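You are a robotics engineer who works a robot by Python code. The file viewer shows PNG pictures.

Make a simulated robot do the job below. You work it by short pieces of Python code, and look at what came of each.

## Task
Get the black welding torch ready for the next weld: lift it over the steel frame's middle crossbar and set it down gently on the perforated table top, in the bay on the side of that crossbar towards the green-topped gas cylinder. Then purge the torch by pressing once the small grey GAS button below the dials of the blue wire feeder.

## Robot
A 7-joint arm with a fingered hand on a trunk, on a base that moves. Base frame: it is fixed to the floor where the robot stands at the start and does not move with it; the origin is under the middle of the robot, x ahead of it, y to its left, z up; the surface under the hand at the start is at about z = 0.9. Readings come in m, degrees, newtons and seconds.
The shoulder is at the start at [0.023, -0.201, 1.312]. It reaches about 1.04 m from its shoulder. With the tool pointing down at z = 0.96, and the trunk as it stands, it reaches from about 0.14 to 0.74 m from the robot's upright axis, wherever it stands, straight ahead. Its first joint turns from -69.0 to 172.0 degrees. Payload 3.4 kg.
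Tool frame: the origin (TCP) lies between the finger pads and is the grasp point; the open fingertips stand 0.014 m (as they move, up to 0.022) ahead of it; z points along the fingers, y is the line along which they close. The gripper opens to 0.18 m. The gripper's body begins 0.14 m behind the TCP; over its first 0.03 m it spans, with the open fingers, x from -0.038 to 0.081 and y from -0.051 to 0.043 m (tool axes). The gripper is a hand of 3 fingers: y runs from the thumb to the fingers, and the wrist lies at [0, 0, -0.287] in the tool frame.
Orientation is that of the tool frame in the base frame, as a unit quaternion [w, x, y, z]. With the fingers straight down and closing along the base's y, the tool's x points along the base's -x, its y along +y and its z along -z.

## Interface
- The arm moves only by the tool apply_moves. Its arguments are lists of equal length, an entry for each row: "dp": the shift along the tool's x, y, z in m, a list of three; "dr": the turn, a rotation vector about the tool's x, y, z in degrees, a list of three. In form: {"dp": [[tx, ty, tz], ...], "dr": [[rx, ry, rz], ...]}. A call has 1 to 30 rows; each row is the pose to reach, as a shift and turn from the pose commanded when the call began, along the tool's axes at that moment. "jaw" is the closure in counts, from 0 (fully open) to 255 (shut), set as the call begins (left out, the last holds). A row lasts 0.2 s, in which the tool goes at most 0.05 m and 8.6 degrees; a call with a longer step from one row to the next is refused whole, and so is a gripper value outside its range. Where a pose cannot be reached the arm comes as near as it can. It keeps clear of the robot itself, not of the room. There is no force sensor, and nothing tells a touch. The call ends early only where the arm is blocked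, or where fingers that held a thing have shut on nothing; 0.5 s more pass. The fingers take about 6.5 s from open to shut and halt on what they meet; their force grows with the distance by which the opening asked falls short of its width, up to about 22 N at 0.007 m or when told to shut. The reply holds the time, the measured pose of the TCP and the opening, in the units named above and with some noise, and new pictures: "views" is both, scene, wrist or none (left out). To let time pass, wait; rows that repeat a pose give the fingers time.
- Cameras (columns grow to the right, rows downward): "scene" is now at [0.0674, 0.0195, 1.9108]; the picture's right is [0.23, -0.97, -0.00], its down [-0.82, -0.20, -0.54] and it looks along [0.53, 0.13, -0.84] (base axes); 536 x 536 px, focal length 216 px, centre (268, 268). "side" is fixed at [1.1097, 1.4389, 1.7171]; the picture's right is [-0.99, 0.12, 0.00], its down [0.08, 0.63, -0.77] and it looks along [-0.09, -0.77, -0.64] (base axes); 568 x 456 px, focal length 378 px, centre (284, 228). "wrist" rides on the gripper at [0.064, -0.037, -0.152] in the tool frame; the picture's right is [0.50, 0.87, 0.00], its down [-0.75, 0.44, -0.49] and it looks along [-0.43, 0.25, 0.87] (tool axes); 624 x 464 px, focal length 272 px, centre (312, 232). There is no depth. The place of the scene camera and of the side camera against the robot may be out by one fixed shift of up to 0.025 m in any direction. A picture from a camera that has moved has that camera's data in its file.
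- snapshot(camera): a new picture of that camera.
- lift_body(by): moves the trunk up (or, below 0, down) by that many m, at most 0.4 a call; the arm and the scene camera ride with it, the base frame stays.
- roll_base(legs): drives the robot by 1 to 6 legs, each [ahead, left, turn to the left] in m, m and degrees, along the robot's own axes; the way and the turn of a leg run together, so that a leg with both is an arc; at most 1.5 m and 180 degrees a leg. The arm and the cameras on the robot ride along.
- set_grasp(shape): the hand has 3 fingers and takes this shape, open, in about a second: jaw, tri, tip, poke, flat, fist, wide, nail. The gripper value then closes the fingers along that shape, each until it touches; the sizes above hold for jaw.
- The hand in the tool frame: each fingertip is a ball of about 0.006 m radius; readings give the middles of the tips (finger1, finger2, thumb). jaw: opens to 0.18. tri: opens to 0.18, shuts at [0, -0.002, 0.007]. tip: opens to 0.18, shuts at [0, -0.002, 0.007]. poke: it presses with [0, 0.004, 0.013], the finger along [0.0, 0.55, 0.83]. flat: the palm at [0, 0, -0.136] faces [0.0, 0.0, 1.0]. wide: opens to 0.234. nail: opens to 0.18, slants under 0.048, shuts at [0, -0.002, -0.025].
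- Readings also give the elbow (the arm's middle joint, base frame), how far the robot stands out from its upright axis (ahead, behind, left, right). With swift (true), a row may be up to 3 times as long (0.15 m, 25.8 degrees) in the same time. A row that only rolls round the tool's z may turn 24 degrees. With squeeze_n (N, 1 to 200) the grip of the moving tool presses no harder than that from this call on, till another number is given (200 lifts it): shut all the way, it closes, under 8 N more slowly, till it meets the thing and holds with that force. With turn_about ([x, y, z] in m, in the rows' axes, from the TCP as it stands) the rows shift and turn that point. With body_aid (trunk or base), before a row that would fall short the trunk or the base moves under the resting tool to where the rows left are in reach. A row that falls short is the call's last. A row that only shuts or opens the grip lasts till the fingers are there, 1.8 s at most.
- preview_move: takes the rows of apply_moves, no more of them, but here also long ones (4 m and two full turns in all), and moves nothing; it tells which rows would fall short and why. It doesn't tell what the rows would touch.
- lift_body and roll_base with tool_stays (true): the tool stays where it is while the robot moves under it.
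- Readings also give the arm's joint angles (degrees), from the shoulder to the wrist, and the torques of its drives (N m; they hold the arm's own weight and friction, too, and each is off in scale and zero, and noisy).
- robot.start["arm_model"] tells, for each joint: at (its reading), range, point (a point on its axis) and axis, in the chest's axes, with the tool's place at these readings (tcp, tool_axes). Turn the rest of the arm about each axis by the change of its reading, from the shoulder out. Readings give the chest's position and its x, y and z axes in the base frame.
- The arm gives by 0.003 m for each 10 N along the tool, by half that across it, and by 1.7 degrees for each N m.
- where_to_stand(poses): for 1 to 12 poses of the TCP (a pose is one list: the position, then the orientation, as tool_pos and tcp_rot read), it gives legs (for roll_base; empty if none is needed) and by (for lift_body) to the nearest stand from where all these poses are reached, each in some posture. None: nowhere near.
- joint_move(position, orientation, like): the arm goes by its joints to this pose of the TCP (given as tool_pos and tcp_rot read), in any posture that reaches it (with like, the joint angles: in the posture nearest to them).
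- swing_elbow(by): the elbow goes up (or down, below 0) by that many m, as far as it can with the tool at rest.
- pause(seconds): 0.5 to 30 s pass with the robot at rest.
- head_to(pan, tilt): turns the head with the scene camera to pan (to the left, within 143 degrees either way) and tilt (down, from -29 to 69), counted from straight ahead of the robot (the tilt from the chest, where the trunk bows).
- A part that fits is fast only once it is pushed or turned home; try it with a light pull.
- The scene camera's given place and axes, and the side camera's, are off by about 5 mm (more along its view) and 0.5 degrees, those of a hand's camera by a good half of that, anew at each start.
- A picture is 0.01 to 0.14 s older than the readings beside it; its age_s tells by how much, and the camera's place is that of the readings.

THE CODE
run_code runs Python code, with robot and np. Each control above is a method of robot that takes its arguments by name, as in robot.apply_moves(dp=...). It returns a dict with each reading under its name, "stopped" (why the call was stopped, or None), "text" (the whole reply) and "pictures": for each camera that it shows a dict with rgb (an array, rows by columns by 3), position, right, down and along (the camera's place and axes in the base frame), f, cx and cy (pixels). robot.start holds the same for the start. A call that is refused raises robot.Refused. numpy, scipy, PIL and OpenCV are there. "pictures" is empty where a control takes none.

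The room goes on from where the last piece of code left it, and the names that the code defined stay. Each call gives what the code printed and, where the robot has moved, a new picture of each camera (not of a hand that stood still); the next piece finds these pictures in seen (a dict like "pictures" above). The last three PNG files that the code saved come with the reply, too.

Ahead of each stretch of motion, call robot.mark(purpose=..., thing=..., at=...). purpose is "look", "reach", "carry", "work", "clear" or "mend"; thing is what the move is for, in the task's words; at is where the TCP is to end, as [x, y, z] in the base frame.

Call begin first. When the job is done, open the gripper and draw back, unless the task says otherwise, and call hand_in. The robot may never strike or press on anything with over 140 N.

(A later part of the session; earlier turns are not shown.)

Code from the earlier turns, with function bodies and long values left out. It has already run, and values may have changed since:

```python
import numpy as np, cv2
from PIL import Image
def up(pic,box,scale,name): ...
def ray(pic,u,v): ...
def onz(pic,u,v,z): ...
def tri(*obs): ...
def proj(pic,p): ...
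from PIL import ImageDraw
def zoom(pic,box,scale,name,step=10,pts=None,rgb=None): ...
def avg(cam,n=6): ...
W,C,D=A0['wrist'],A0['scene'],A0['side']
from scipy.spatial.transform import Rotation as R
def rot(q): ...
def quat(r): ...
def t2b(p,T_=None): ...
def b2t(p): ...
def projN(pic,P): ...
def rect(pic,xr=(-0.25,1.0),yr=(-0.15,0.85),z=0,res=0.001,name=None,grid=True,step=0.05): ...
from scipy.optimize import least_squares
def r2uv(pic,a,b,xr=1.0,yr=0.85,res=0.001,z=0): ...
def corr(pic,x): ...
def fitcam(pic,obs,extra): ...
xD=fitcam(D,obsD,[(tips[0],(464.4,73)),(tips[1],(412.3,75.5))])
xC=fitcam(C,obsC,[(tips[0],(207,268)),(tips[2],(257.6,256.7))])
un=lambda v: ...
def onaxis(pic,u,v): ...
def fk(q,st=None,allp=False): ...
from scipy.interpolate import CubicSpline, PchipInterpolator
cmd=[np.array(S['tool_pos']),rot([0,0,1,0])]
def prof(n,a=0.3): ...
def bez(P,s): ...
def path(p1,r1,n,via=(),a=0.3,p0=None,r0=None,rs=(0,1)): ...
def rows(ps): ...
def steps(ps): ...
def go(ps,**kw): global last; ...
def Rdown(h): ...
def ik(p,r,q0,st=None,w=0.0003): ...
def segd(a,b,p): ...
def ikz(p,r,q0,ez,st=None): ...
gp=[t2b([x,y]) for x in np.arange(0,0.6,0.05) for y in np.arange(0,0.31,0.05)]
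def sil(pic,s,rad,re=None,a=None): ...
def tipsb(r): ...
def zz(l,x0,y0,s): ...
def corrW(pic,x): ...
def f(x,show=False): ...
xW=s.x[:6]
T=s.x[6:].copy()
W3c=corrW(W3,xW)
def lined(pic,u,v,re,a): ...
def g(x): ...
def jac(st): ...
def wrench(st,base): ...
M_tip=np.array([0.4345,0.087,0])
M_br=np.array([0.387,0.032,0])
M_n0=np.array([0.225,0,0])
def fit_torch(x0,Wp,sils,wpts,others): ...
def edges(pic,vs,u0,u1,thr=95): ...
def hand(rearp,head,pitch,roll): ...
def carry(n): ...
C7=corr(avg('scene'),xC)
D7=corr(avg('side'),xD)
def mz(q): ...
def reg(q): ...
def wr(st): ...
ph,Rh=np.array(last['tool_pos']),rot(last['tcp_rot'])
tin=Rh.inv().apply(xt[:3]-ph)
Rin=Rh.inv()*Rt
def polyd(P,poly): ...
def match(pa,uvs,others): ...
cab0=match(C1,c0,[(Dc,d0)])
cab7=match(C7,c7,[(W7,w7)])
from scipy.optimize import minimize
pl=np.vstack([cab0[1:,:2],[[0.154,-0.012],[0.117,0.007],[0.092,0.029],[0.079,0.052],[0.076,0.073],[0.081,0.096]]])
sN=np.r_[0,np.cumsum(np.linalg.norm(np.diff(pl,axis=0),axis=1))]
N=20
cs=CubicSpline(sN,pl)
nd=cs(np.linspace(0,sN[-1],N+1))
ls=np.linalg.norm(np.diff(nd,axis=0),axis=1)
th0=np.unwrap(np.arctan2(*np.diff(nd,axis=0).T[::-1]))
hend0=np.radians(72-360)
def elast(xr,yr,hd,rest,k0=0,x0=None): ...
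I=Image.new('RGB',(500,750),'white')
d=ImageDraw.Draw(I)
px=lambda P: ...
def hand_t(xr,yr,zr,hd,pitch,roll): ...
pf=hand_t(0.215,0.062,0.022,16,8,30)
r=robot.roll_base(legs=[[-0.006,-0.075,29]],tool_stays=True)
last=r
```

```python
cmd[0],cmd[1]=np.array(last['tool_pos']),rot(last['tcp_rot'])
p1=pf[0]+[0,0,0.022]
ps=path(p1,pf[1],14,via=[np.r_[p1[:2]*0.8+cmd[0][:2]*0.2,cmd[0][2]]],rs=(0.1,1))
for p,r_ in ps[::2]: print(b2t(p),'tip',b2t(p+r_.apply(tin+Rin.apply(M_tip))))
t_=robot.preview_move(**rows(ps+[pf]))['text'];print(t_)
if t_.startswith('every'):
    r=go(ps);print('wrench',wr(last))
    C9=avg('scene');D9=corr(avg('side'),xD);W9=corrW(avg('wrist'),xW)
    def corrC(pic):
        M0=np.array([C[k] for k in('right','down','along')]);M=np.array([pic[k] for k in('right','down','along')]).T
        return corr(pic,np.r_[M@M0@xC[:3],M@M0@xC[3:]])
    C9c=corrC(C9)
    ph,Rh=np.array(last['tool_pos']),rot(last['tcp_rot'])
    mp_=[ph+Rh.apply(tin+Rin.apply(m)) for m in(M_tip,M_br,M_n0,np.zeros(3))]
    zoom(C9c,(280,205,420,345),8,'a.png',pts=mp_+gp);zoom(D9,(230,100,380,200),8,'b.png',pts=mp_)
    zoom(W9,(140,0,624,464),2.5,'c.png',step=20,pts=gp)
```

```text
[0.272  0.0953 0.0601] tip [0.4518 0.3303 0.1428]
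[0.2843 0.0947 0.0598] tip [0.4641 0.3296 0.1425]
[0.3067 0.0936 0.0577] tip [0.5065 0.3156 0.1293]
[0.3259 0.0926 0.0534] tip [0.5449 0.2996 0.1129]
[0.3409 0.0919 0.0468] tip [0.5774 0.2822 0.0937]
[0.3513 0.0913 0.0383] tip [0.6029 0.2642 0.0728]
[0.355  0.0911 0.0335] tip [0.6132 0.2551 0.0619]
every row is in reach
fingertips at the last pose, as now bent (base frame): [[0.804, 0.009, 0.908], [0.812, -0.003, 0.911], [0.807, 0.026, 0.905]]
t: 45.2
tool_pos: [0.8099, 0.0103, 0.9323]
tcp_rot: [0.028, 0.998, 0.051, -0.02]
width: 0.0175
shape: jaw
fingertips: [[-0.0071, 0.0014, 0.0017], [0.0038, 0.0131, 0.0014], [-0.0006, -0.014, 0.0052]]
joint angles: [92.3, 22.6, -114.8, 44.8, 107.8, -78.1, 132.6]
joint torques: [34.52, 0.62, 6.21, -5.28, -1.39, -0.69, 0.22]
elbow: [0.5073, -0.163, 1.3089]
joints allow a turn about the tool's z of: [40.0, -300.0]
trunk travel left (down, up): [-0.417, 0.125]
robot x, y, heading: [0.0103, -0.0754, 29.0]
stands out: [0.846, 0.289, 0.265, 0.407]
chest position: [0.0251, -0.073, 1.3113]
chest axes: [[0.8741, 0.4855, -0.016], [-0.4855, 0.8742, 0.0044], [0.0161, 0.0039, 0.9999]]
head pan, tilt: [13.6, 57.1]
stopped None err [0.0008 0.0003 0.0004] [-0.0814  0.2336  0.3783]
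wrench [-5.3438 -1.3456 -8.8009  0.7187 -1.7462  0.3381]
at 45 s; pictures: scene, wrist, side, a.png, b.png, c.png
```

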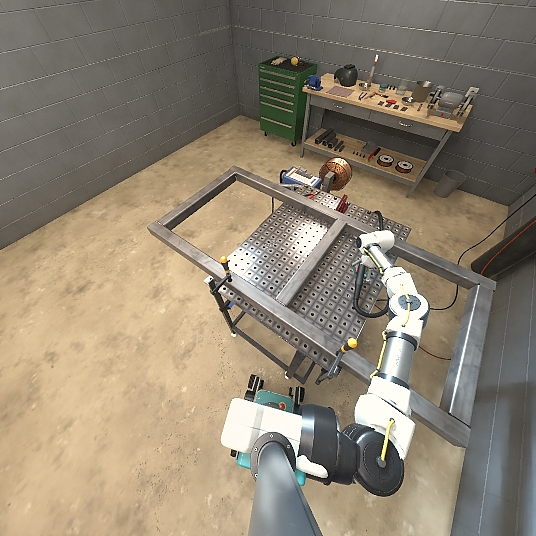

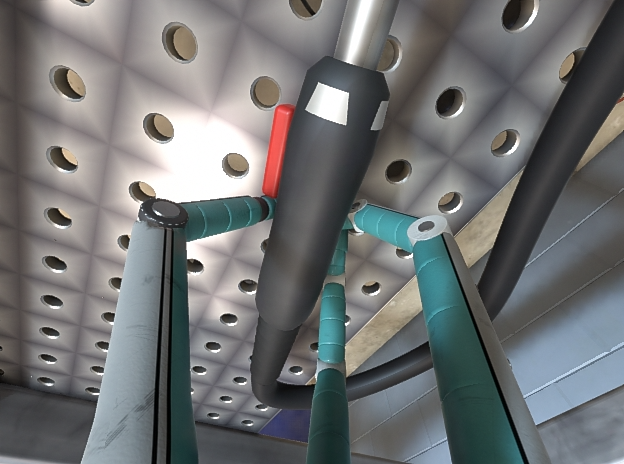

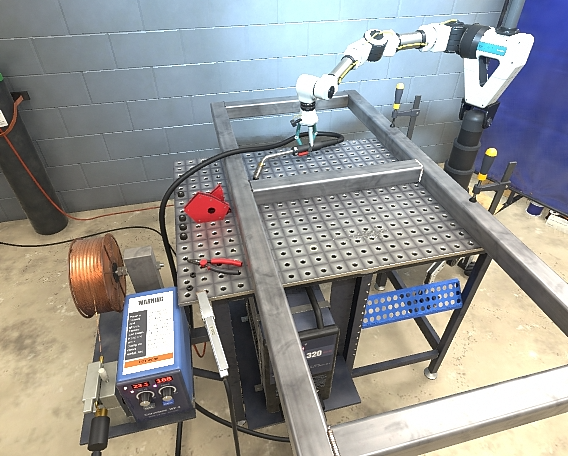

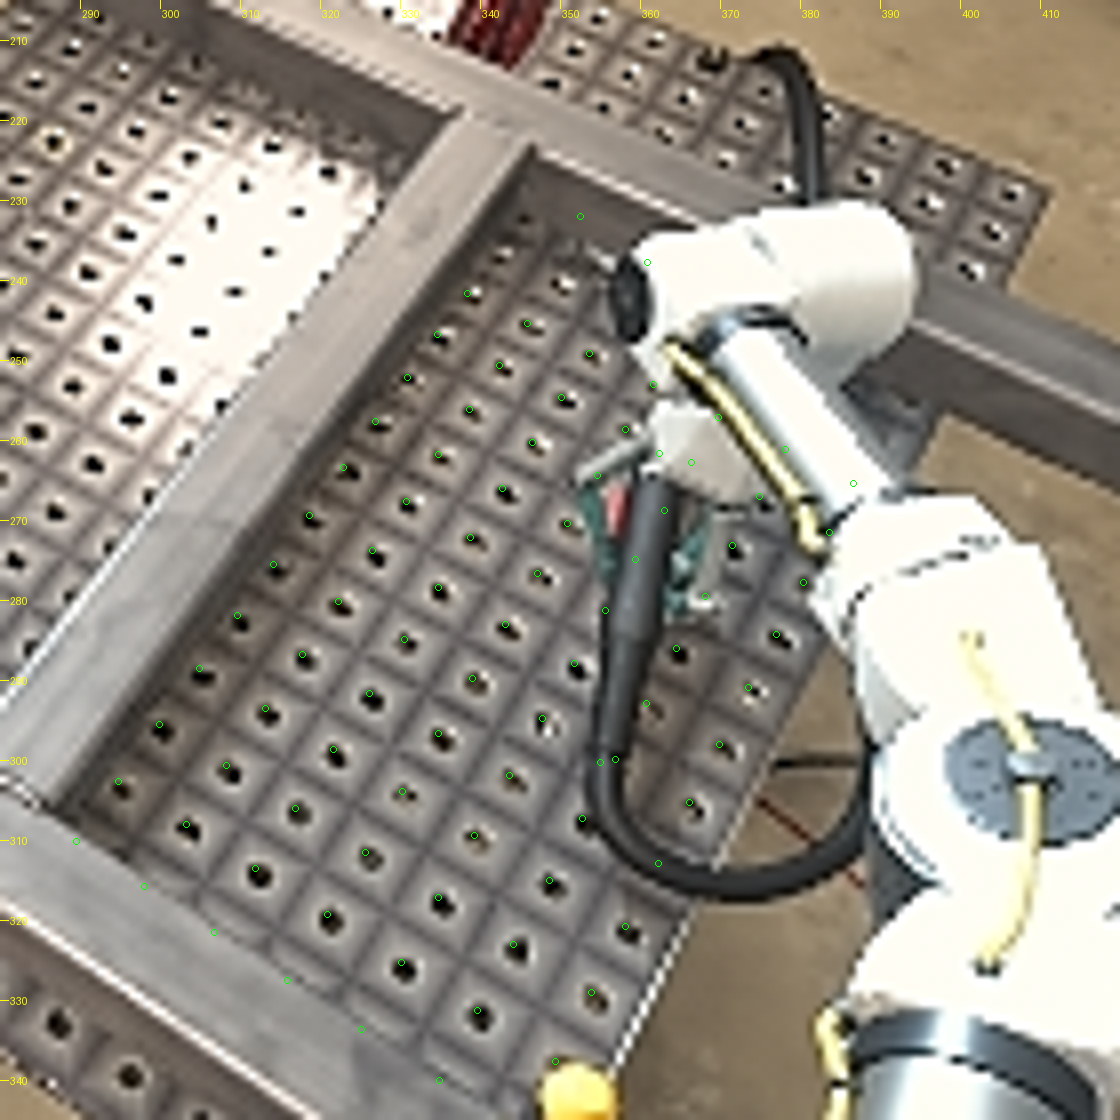

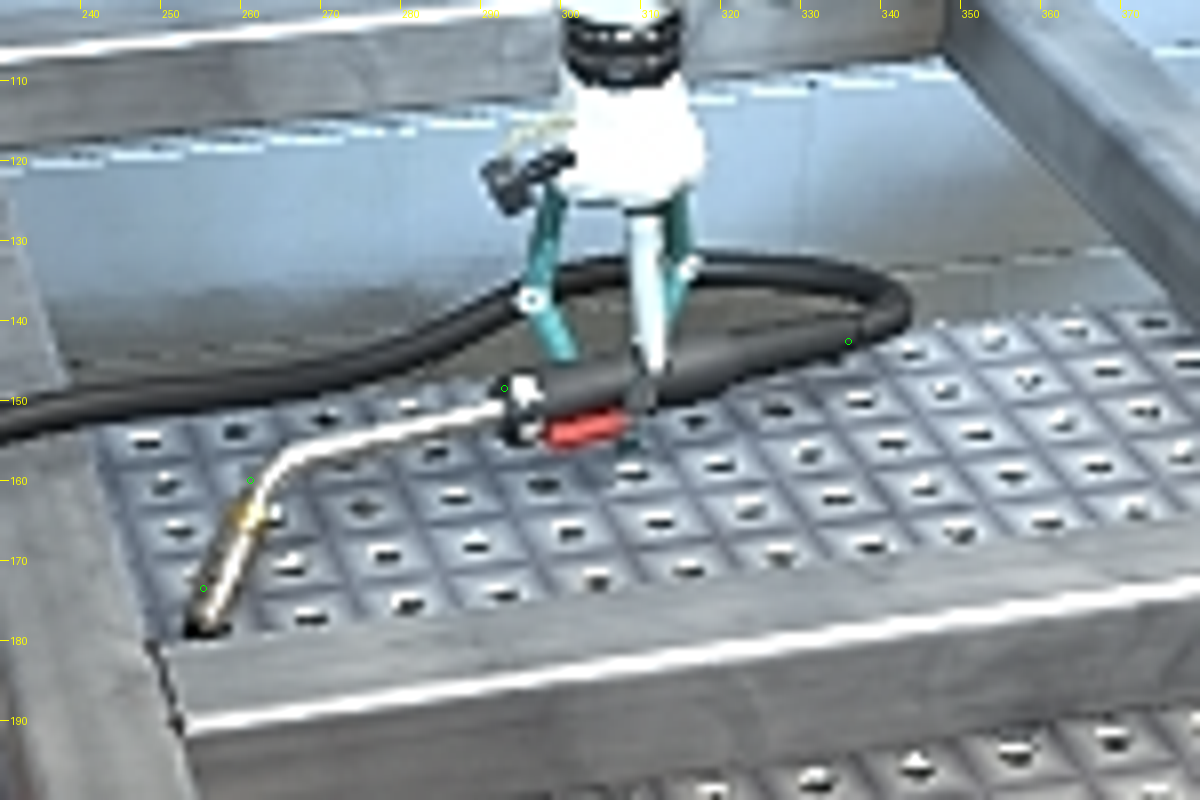

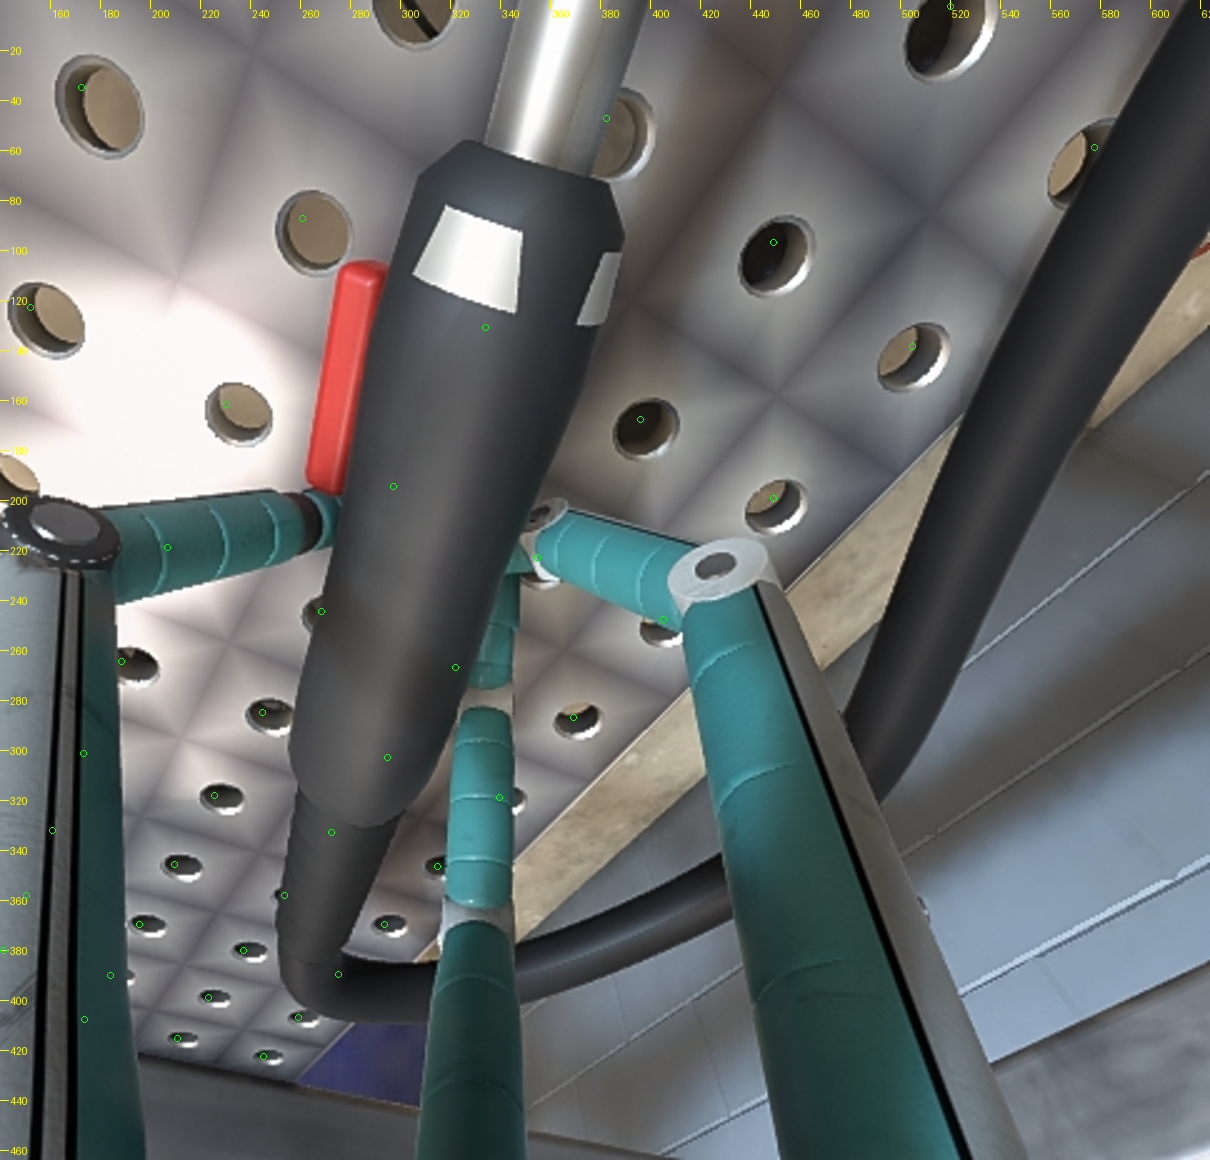

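```python
uv=np.array(zz([(99,107),(314,233),(46,320),(239,414),(777,256),(914,357),(646,428),(776,505),(578,720),(221,798),(182,868),(389,925),(215,999)],140,0,2.5))
def fit_table(pic,uv):
    ij=np.array([np.round(b2t(onz(pic,u,v,T[2]))[:2]/0.05)*0.05 for u,v in uv])
    s_=least_squares(lambda t:(projN(pic,t2b(ij,t))-uv).ravel(),T,loss='soft_l1');print('table',s_.x,s_.x-T,np.abs(s_.fun).max());return s_.x
T9=fit_table(W9,uv)
sl=[(u,v,0.0177) for u,v in zz([(343,492),(532,505),(296,700),(460,700)],140,0,2.5)]
xt=fit_torch(np.r_[ph+Rh.apply(tin),(Rh*Rin).as_rotvec()],W9,sl,[(M_n0,356,66,3)],[(C9c,M_tip,351.2,236),(D9,M_tip,255,178.5),(D9,M_br,261.3,164),(D9,np.zeros(3),337.5,140.8)])
Rt=R.from_rotvec(xt[3:]);print(b2t(xt[:3]),Rt.as_euler('ZYX',degrees=True),'tip',b2t(xt[:3]+Rt.apply(M_tip)),'grip',b2t(xt[:3]+Rt.apply([0.145,0,0])))
print(b2t(tri((C9c,351.2,236),(D9,255,178.5))[0]),b2t(tipsb(last)))
```

```text
table [ 0.4668 -0.1253  0.8988  0.1189] [-0.0005 -0.0027  0.0001  0.0001] 0.6748735392878018
res [-1.1 -0.8  1.2  1.  -1.1  0.9  1.9 -1.2  0.1 -0.  -1.5  1.3 -1.3 -1.1]
[0.2144 0.0616 0.0575] [ 21.717   -1.8813 -25.2775] tip [0.615  0.2497 0.0346] grip [0.3545 0.0989 0.0622]
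[0.6127 0.2517 0.0324] [[0.3488 0.0899 0.0324]
 [0.3595 0.0781 0.0328]
 [0.3553 0.105  0.0278]]
at 45 s; pictures: none, as the robot has not moved
```

```python
p2=cmd[0]+[0,0,-0.0213]
r=go(path(p2,cmd[1],9,a=0.5))
D10=corr(avg('side',3),xD)
r=go([(p2,cmd[1])]*2,jaw=160)
C11=corrC(avg('scene'));D11=corr(avg('side'),xD);W11=corrW(avg('wrist'),xW)
zoom(C11,(280,205,420,345),8,'a.png');zoom(D11,(230,100,380,200),8,'b.png');zoom(D10,(230,100,380,200),8,'c.png')
```

```text
t: 47.0
tool_pos: [0.8096, 0.0113, 0.9136]
tcp_rot: [0.029, 0.998, 0.051, -0.019]
width: 0.0176
shape: jaw
fingertips: [[-0.0071, 0.0014, 0.0017], [0.004, 0.0115, 0.0015], [0.0003, -0.0147, 0.0039]]
joint angles: [90.2, 21.8, -114.2, 43.0, 107.0, -76.9, 132.0]
joint torques: [32.31, 1.31, 5.58, -4.49, -1.28, -0.61, 0.2]
elbow: [0.5065, -0.1618, 1.2976]
joints allow a turn about the tool's z of: [40.0, -300.0]
trunk travel left (down, up): [-0.417, 0.125]
robot x, y, heading: [0.0103, -0.0753, 29.0]
stands out: [0.846, 0.289, 0.265, 0.401]
chest position: [0.0247, -0.0731, 1.3116]
chest axes: [[0.8741, 0.4855, -0.0155], [-0.4855, 0.8742, 0.0042], [0.0156, 0.0038, 0.9999]]
head pan, tilt: [13.6, 57.1]
stopped None err [0.0005 0.0013 0.003 ] [-0.1903  0.1137  0.3834]
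t: 49.5
tool_pos: [0.8083, 0.0127, 0.9151]
tcp_rot: [0.021, 0.998, 0.053, -0.016]
width: 0.0502
shape: jaw
fingertips: [[0.0224, 0.0109, 0.006], [-0.0128, 0.0176, 0.0045], [-0.0001, -0.0355, 0.0066]]
joint angles: [90.1, 21.9, -113.8, 42.7, 107.1, -76.6, 131.5]
joint torques: [24.67, 1.97, 3.45, -3.54, -0.7, -0.48, 0.27]
elbow: [0.5084, -0.1586, 1.2941]
joints allow a turn about the tool's z of: [40.0, -300.0]
trunk travel left (down, up): [-0.417, 0.125]
robot x, y, heading: [0.0103, -0.0753, 29.0]
stands out: [0.844, 0.289, 0.265, 0.399]
chest position: [0.0206, -0.0742, 1.31]
chest axes: [[0.8742, 0.4855, -0.0133], [-0.4855, 0.8742, 0.003], [0.0131, 0.0038, 0.9999]]
head pan, tilt: [13.6, 57.1]
stopped None err [-0.0008  0.0027  0.0045] [ 0.7456 -0.1796  0.6052]
at 49 s; pictures: scene, wrist, side, a.png, b.png, c.png
```

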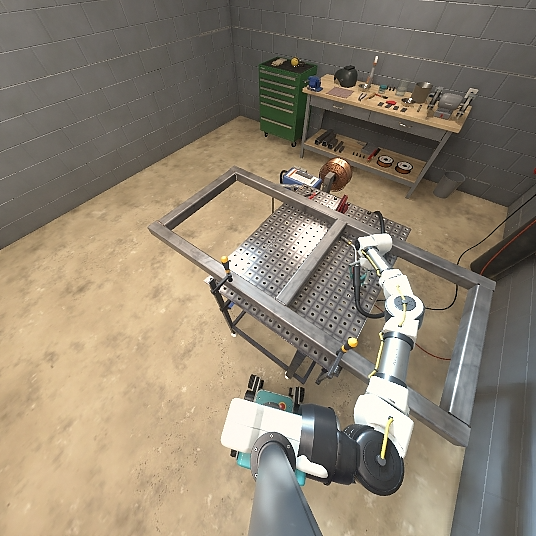

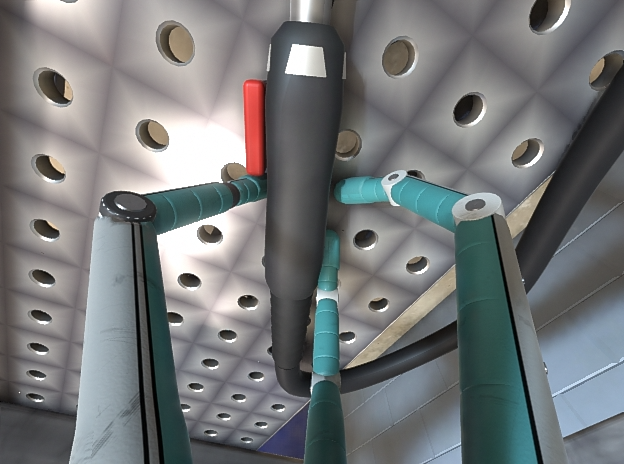

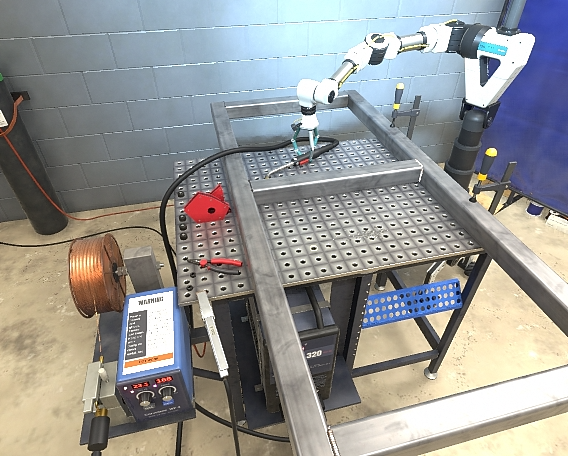

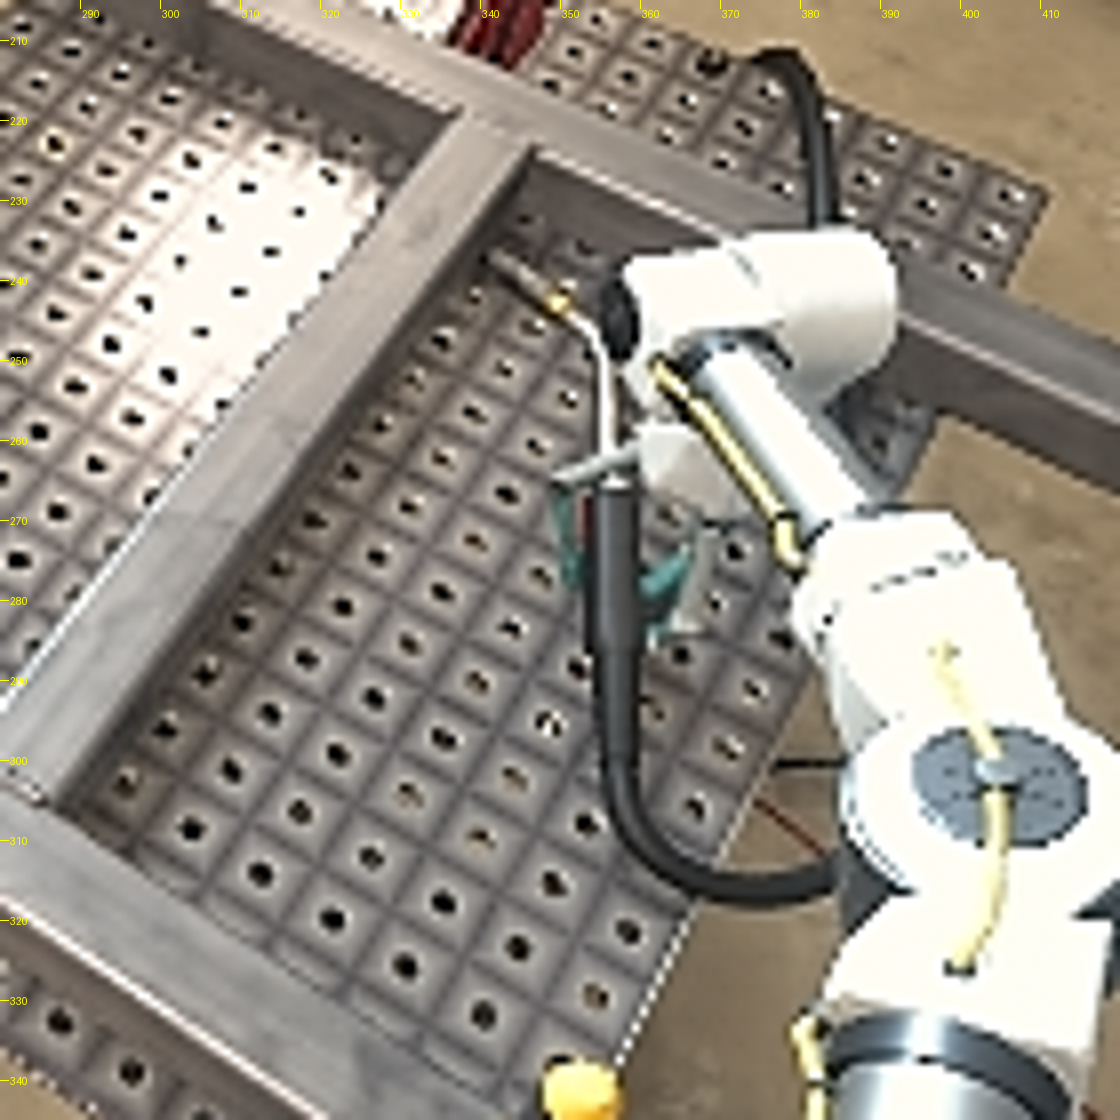

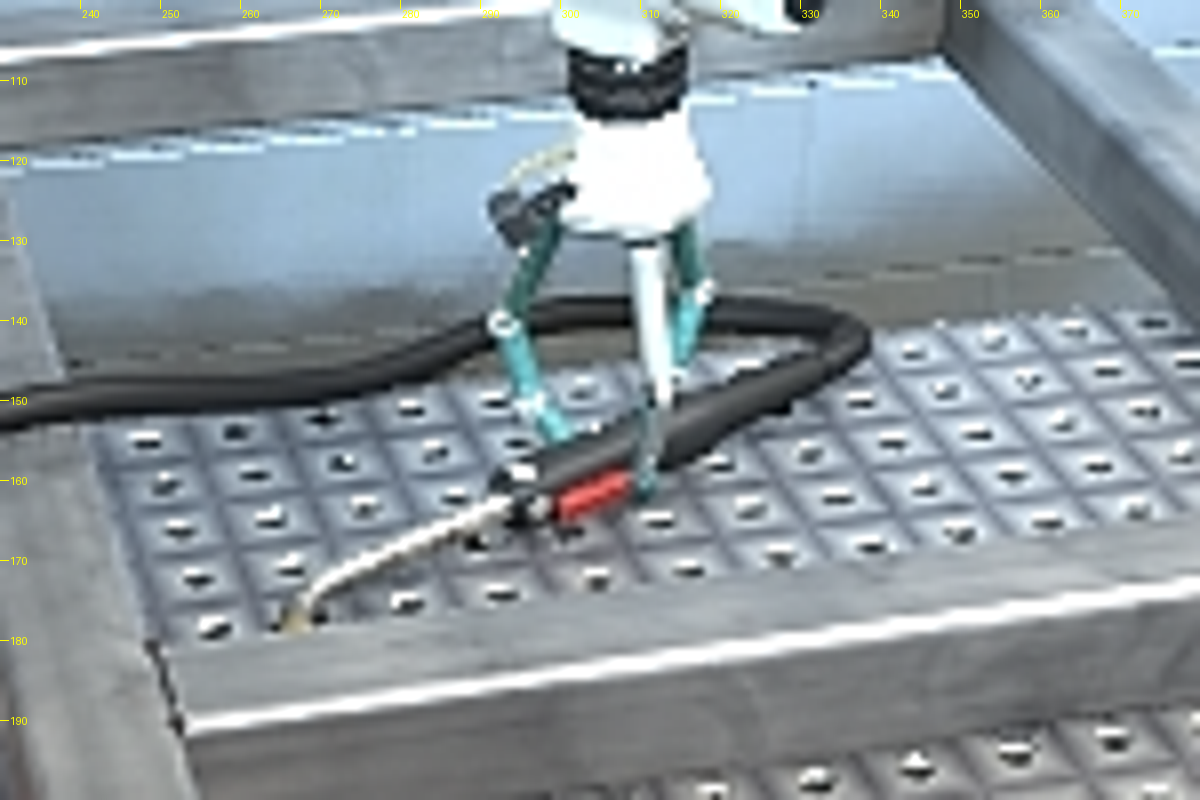

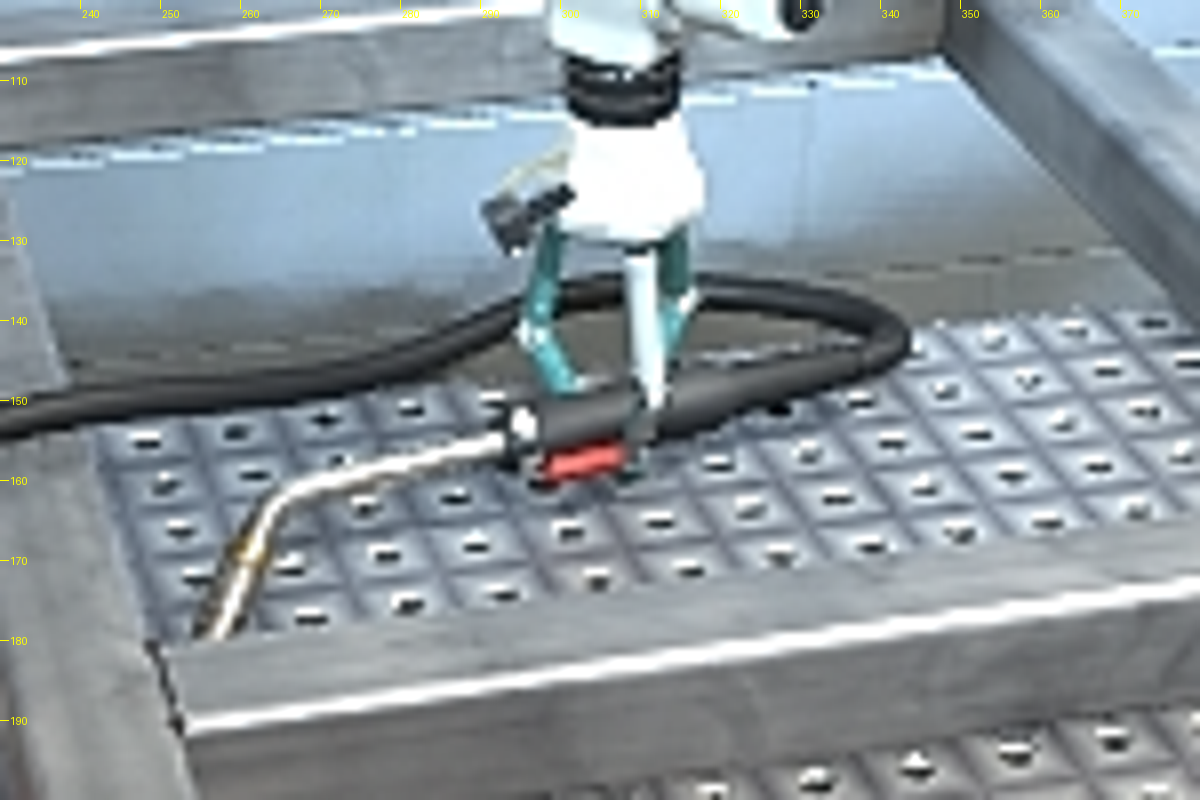

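```python
zoom(W11,(140,0,624,464),2.5,'c.png',step=20,pts=tipsb(last))
rect(C11,xr=(0.1,0.75),yr=(-0.15,0.45),z=0.01,res=0.0006,name='a.png')
print('tip',b2t(onz(C11,341,237,0.908)),'brass',b2t(tri((C11,349.8,242.8),(D11,266.8,178))[0]))
print('bar foot line',[b2t(onz(W3c,150+a/3.6,b/3.6,T[2])) for a,b in[(0,117),(400,146),(620,170),(1008,203)]])
print(wr(last))
```

```text
tip [0.5875 0.3043 0.0094] brass [0.5656 0.2388 0.0219]
bar foot line [array([0.0619, 0.3155, 0.    ]), array([0.143 , 0.3166, 0.    ]), array([0.1974, 0.3157, 0.    ]), array([0.3173, 0.316 , 0.    ])]
[-1.4427  1.526   4.4635  0.1152 -0.4301  0.3291]
at 49 s; pictures: c.png, a.png
```

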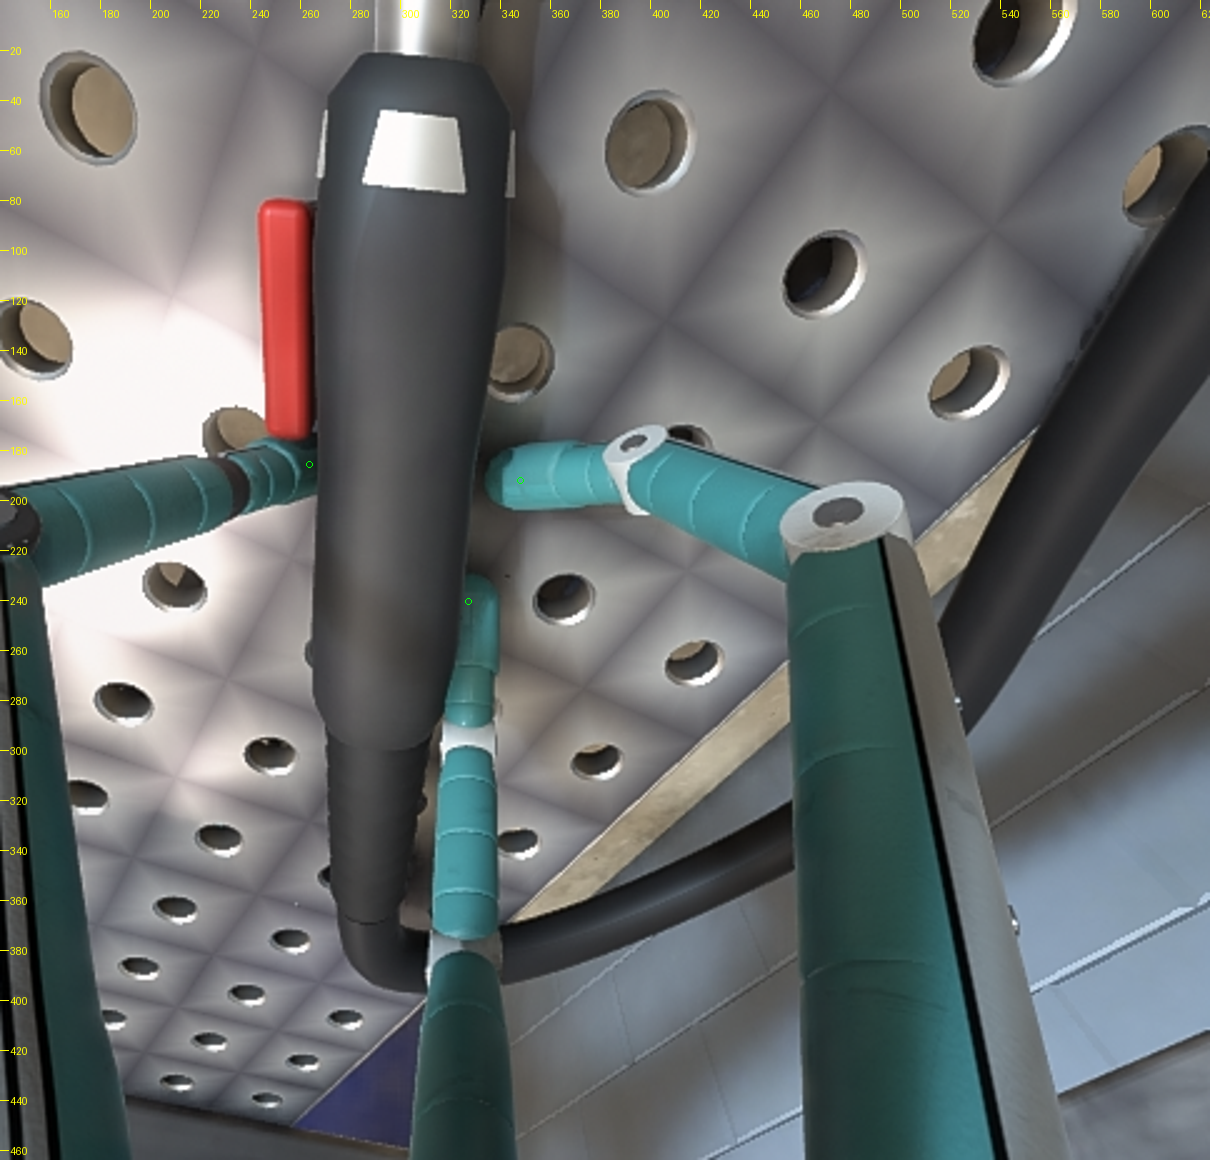

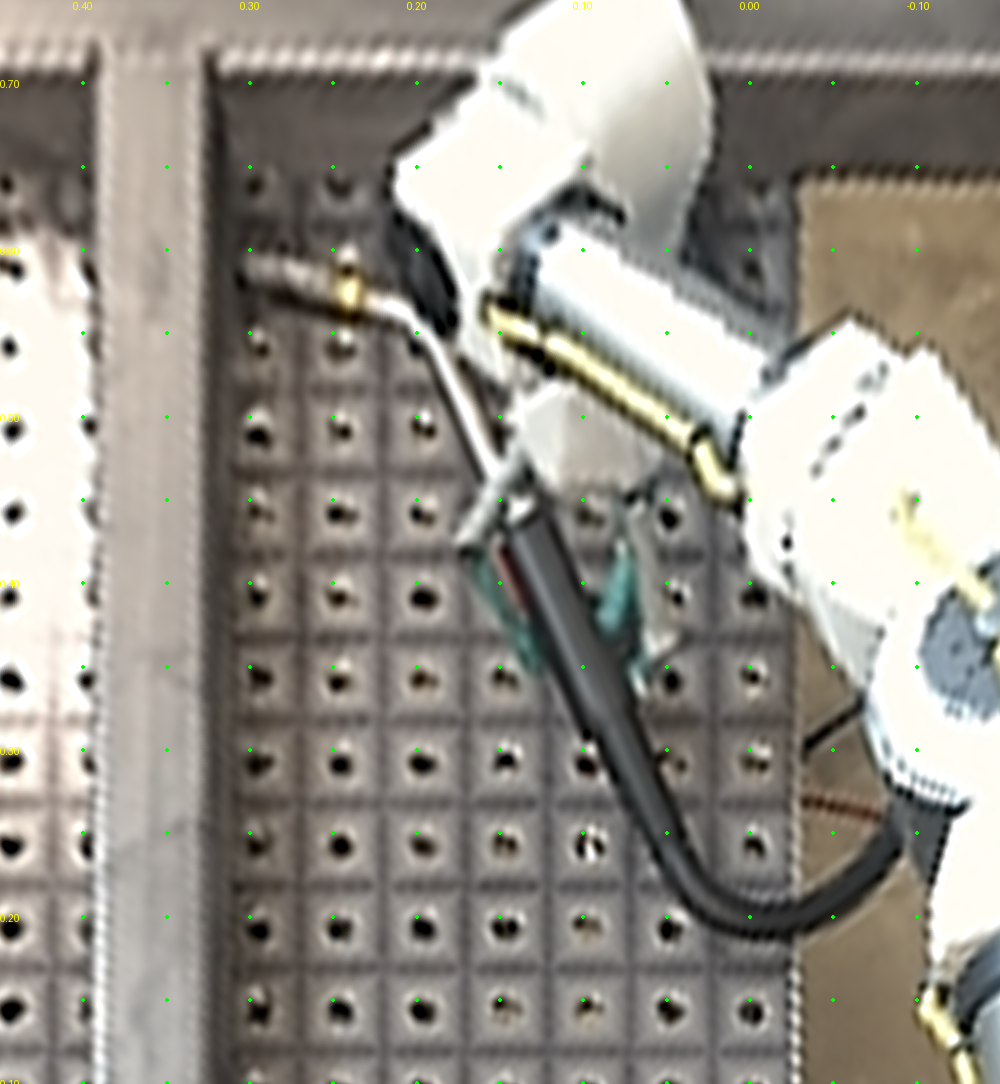

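```python
uv=np.array(zz([(88,108),(651,143),(564,596),(175,586),(694,661),(122,702),(242,756),(596,761),(219,840),(519,843),(177,910),(139,968),(189,1029)],140,0,2.5))
T11=fit_table(W11,uv)
sl=[(u,v,0.0177) for u,v in zz([(316,440),(481,440),(313,660),(456,660)],140,0,2.5)]
xt=fit_torch(xt,W11,sl,[(M_n0,311,24,3),(np.zeros(3),285.5,365,2)],[(D11,M_br,266.8,178),(D11,M_n0,292,162.8),(C11,M_br,349.2,242),(C11,M_tip,340.2,236.2)])
Rt=R.from_rotvec(xt[3:]);print(b2t(xt[:3]),Rt.as_euler('ZYX',degrees=True),'tip',b2t(xt[:3]+Rt.apply(M_tip)),'grip',b2t(xt[:3]+Rt.apply([0.145,0,0])))
a11=Rt.apply([1,0,0]);l11=un(np.cross([0,0,1],a11));u11=np.cross(a11,l11)
for t_ in tipsb(last): d_=t_-xt[:3];print(np.array([d_@a11,d_@l11,d_@u11]),b2t(t_))
print('trigger rear',lined(W11,255,175,xt[:3],a11))
```

```text
table [ 0.4661 -0.1252  0.8987  0.1174] [-0.0012 -0.0026  0.     -0.0014] 11.38876445927923
res [-1.2 -1.   0.7  0.6 -0.7  0.1  1.1 -0.4 -0.9  2.   1.3 -1.5  1.3  1.1
  0.9 -1.1]
[0.231  0.0492 0.0322] [31.4576  2.1323  1.0379] tip [0.5894 0.3093 0.0177] grip [0.3627 0.1096 0.0269]
[ 0.147  -0.0305 -0.0166] [0.3767 0.0825 0.0102]
[ 0.1124 -0.0214 -0.015 ] [0.3415 0.0763 0.0131]
[ 0.1466  0.021  -0.0184] [0.3547 0.1291 0.0085]
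trigger rear (np.float64(0.16061282974668076), np.float64(0.022978098395927002))
at 49 s; pictures: none, as the robot has not moved
```

```python
Rv=Rdown(5.0)
p3=np.r_[(p2-0.006*a11)[:2],0.9175]
r=go(path(p3,Rv,8,via=[np.r_[p2[:2],0.917]],a=0.4,rs=(0.2,1))+[(p3,Rv)])
def look(tag=None):
    global Cn,Dn,Wn
    Cn=corrC(avg('scene'));Dn=corr(avg('side'),xD);Wn=corrW(avg('wrist'),xW)
    rect(Cn,xr=(0.1,0.75),yr=(-0.15,0.45),z=0.01,res=0.0006,name='a.png');zoom(Dn,(230,100,380,200),8,'b.png');zoom(Wn,(140,0,624,464),2.5,'c.png',step=20,pts=tipsb(last))
look();print(wr(last))
```

```text
t: 51.6
tool_pos: [0.8028, 0.0073, 0.917]
tcp_rot: [0.002, 0.999, 0.046, -0.001]
width: 0.0555
shape: jaw
fingertips: [[0.0276, 0.0149, 0.0066], [-0.0182, 0.0183, 0.0059], [-0.0005, -0.0404, 0.0082]]
joint angles: [93.7, 27.8, -117.3, 55.2, 107.4, -71.0, 137.5]
joint torques: [29.78, 0.37, 6.57, -3.18, -0.48, -0.45, 0.19]
elbow: [0.5141, -0.2013, 1.3162]
joints allow a turn about the tool's z of: [40.0, -310.0]
trunk travel left (down, up): [-0.417, 0.125]
robot x, y, heading: [0.0103, -0.0753, 29.0]
stands out: [0.83, 0.289, 0.265, 0.443]
chest position: [0.0232, -0.0737, 1.311]
chest axes: [[0.8741, 0.4855, -0.0147], [-0.4855, 0.8742, 0.0044], [0.015, 0.0033, 0.9999]]
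head pan, tilt: [13.6, 57.1]
stopped None err [-0.0012  0.0004 -0.0005] [-0.2339  0.1045  0.2728]
[ 6.275   3.1618 -4.9745 -0.8201  1.303   0.2301]
at 52 s; pictures: scene, wrist, side, a.png, b.png, c.png
```

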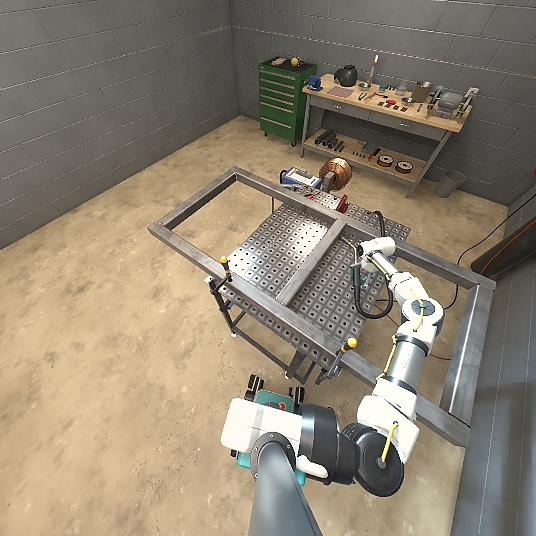

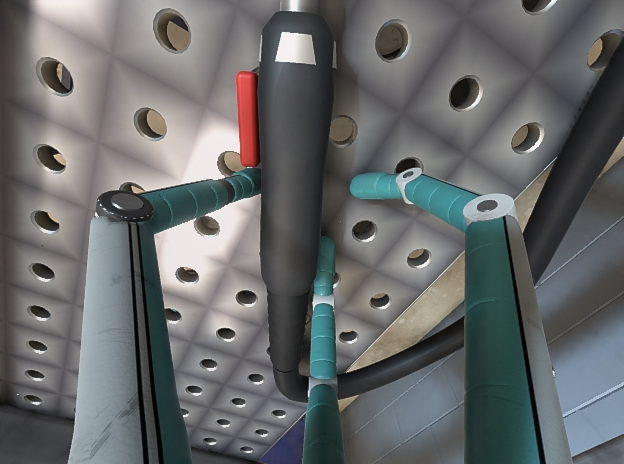

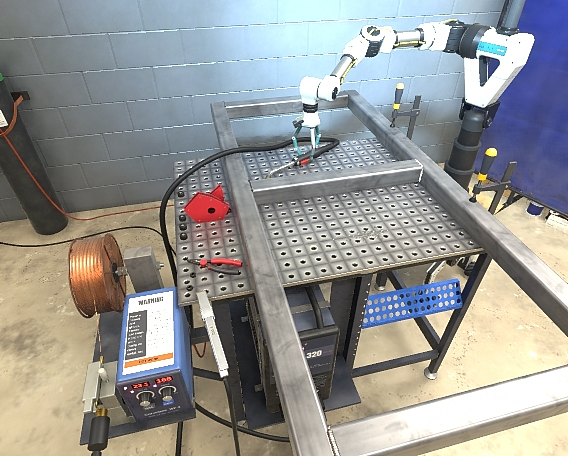

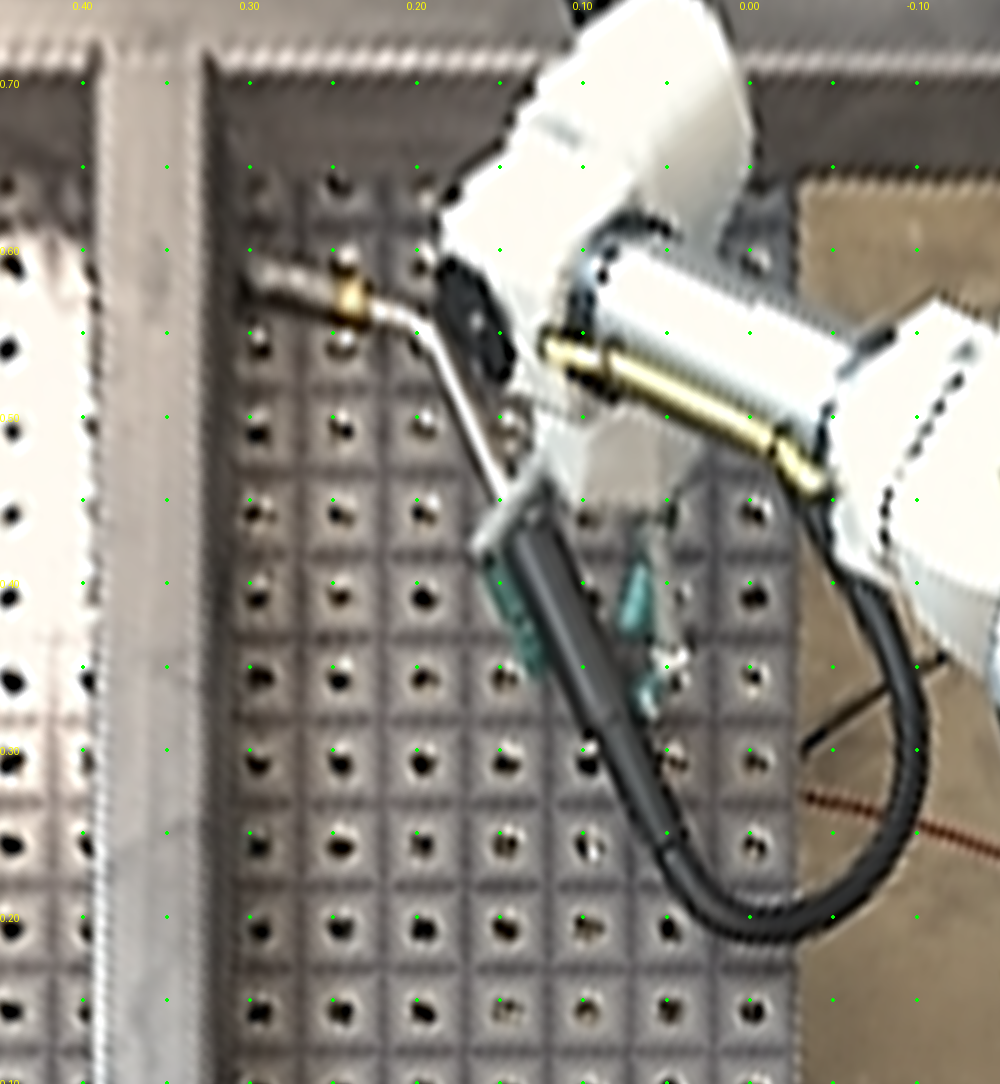

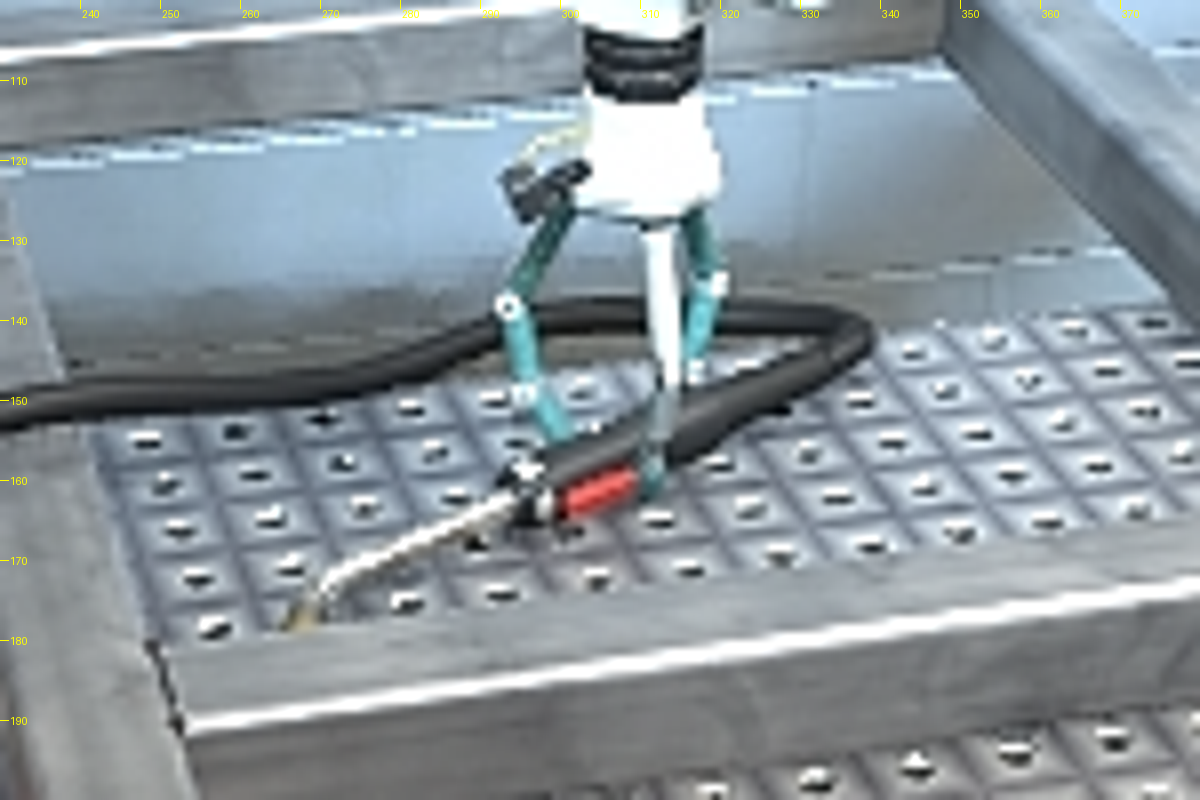

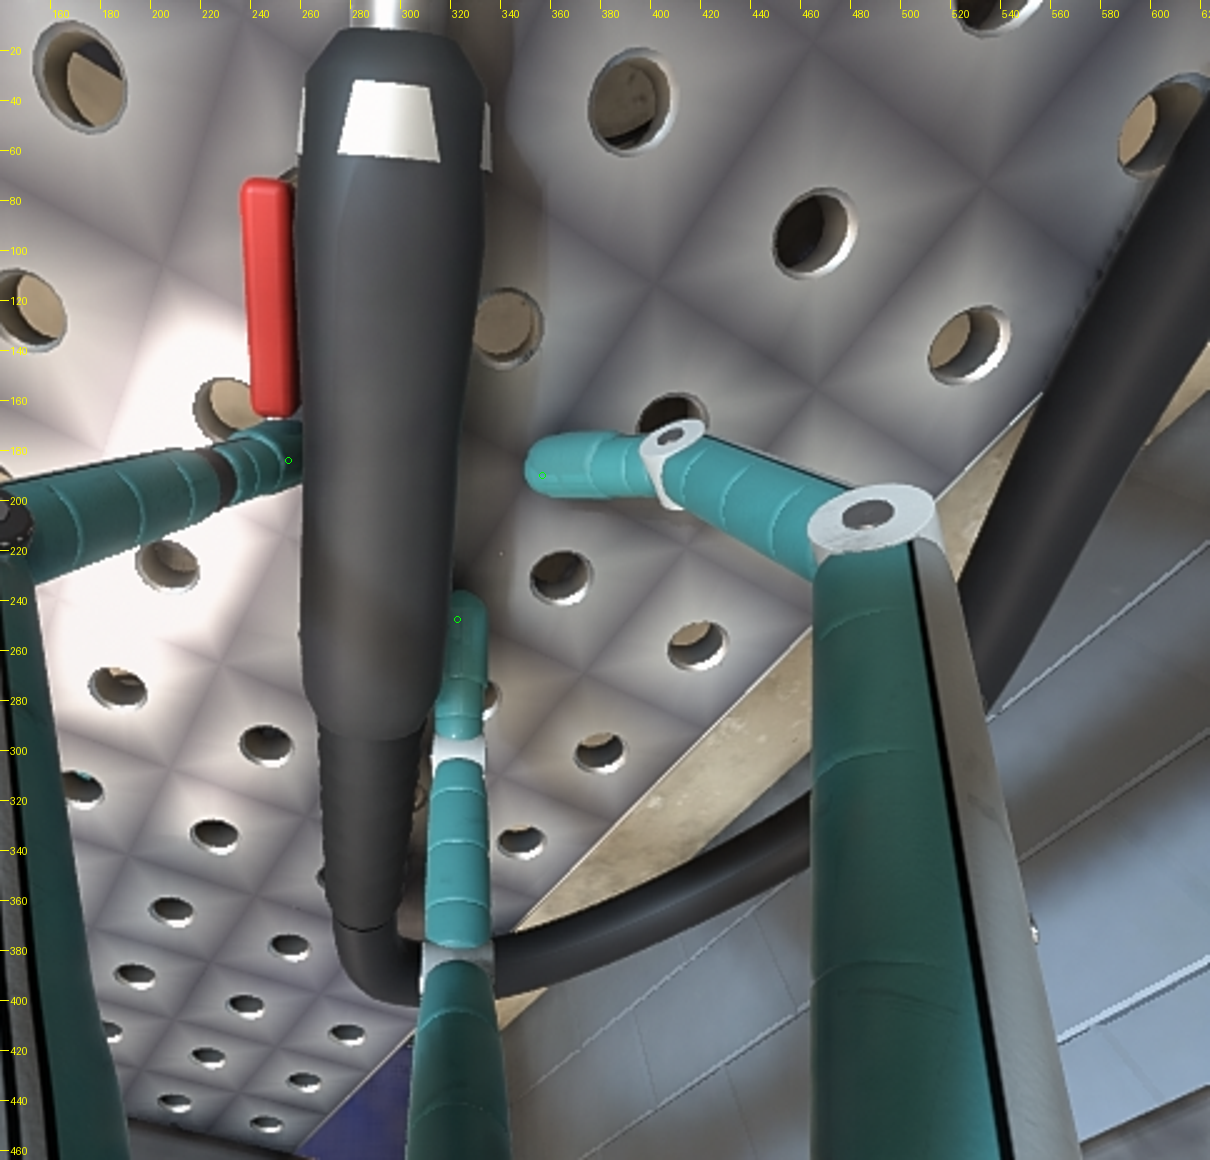

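```python
robot.mark(purpose='carry',thing='black welding torch',at=p3.tolist())
tb=tipsb(last);c=(tb[1]+tb[2])/2
Rz=R.from_euler('Z',-13,degrees=True)
p4=c+Rz.apply(cmd[0]-c)+[0.001,-0.008,0]
r=go(path(p4,Rz*cmd[1],9,a=0.4))
look();print(wr(last))
```

```text
t: 53.7
tool_pos: [0.8024, -0.0039, 0.9169]
tcp_rot: [0.0, 0.998, -0.061, -0.003]
width: 0.0577
shape: jaw
fingertips: [[0.0276, 0.0149, 0.0066], [-0.0142, 0.0212, 0.0057], [0.0002, -0.0434, 0.008]]
joint angles: [94.5, 29.8, -117.9, 57.8, 107.3, -70.2, 150.0]
joint torques: [30.11, 0.47, 7.14, -3.77, -0.48, -0.26, 0.52]
elbow: [0.5171, -0.2151, 1.3213]
joints allow a turn about the tool's z of: [20.0, -320.0]
trunk travel left (down, up): [-0.417, 0.125]
robot x, y, heading: [0.0103, -0.0754, 29.0]
stands out: [0.824, 0.289, 0.265, 0.455]
chest position: [0.0231, -0.0738, 1.311]
chest axes: [[0.8741, 0.4855, -0.0146], [-0.4855, 0.8742, 0.0044], [0.0149, 0.0032, 0.9999]]
head pan, tilt: [13.6, 57.1]
stopped None err [ 0.     -0.0005 -0.0006] [0.024  0.343  1.0046]
[ 4.5042  2.3116 -5.4304 -0.6779  0.9478  0.5664]
at 54 s; pictures: scene, wrist, side, a.png, b.png, c.png
```

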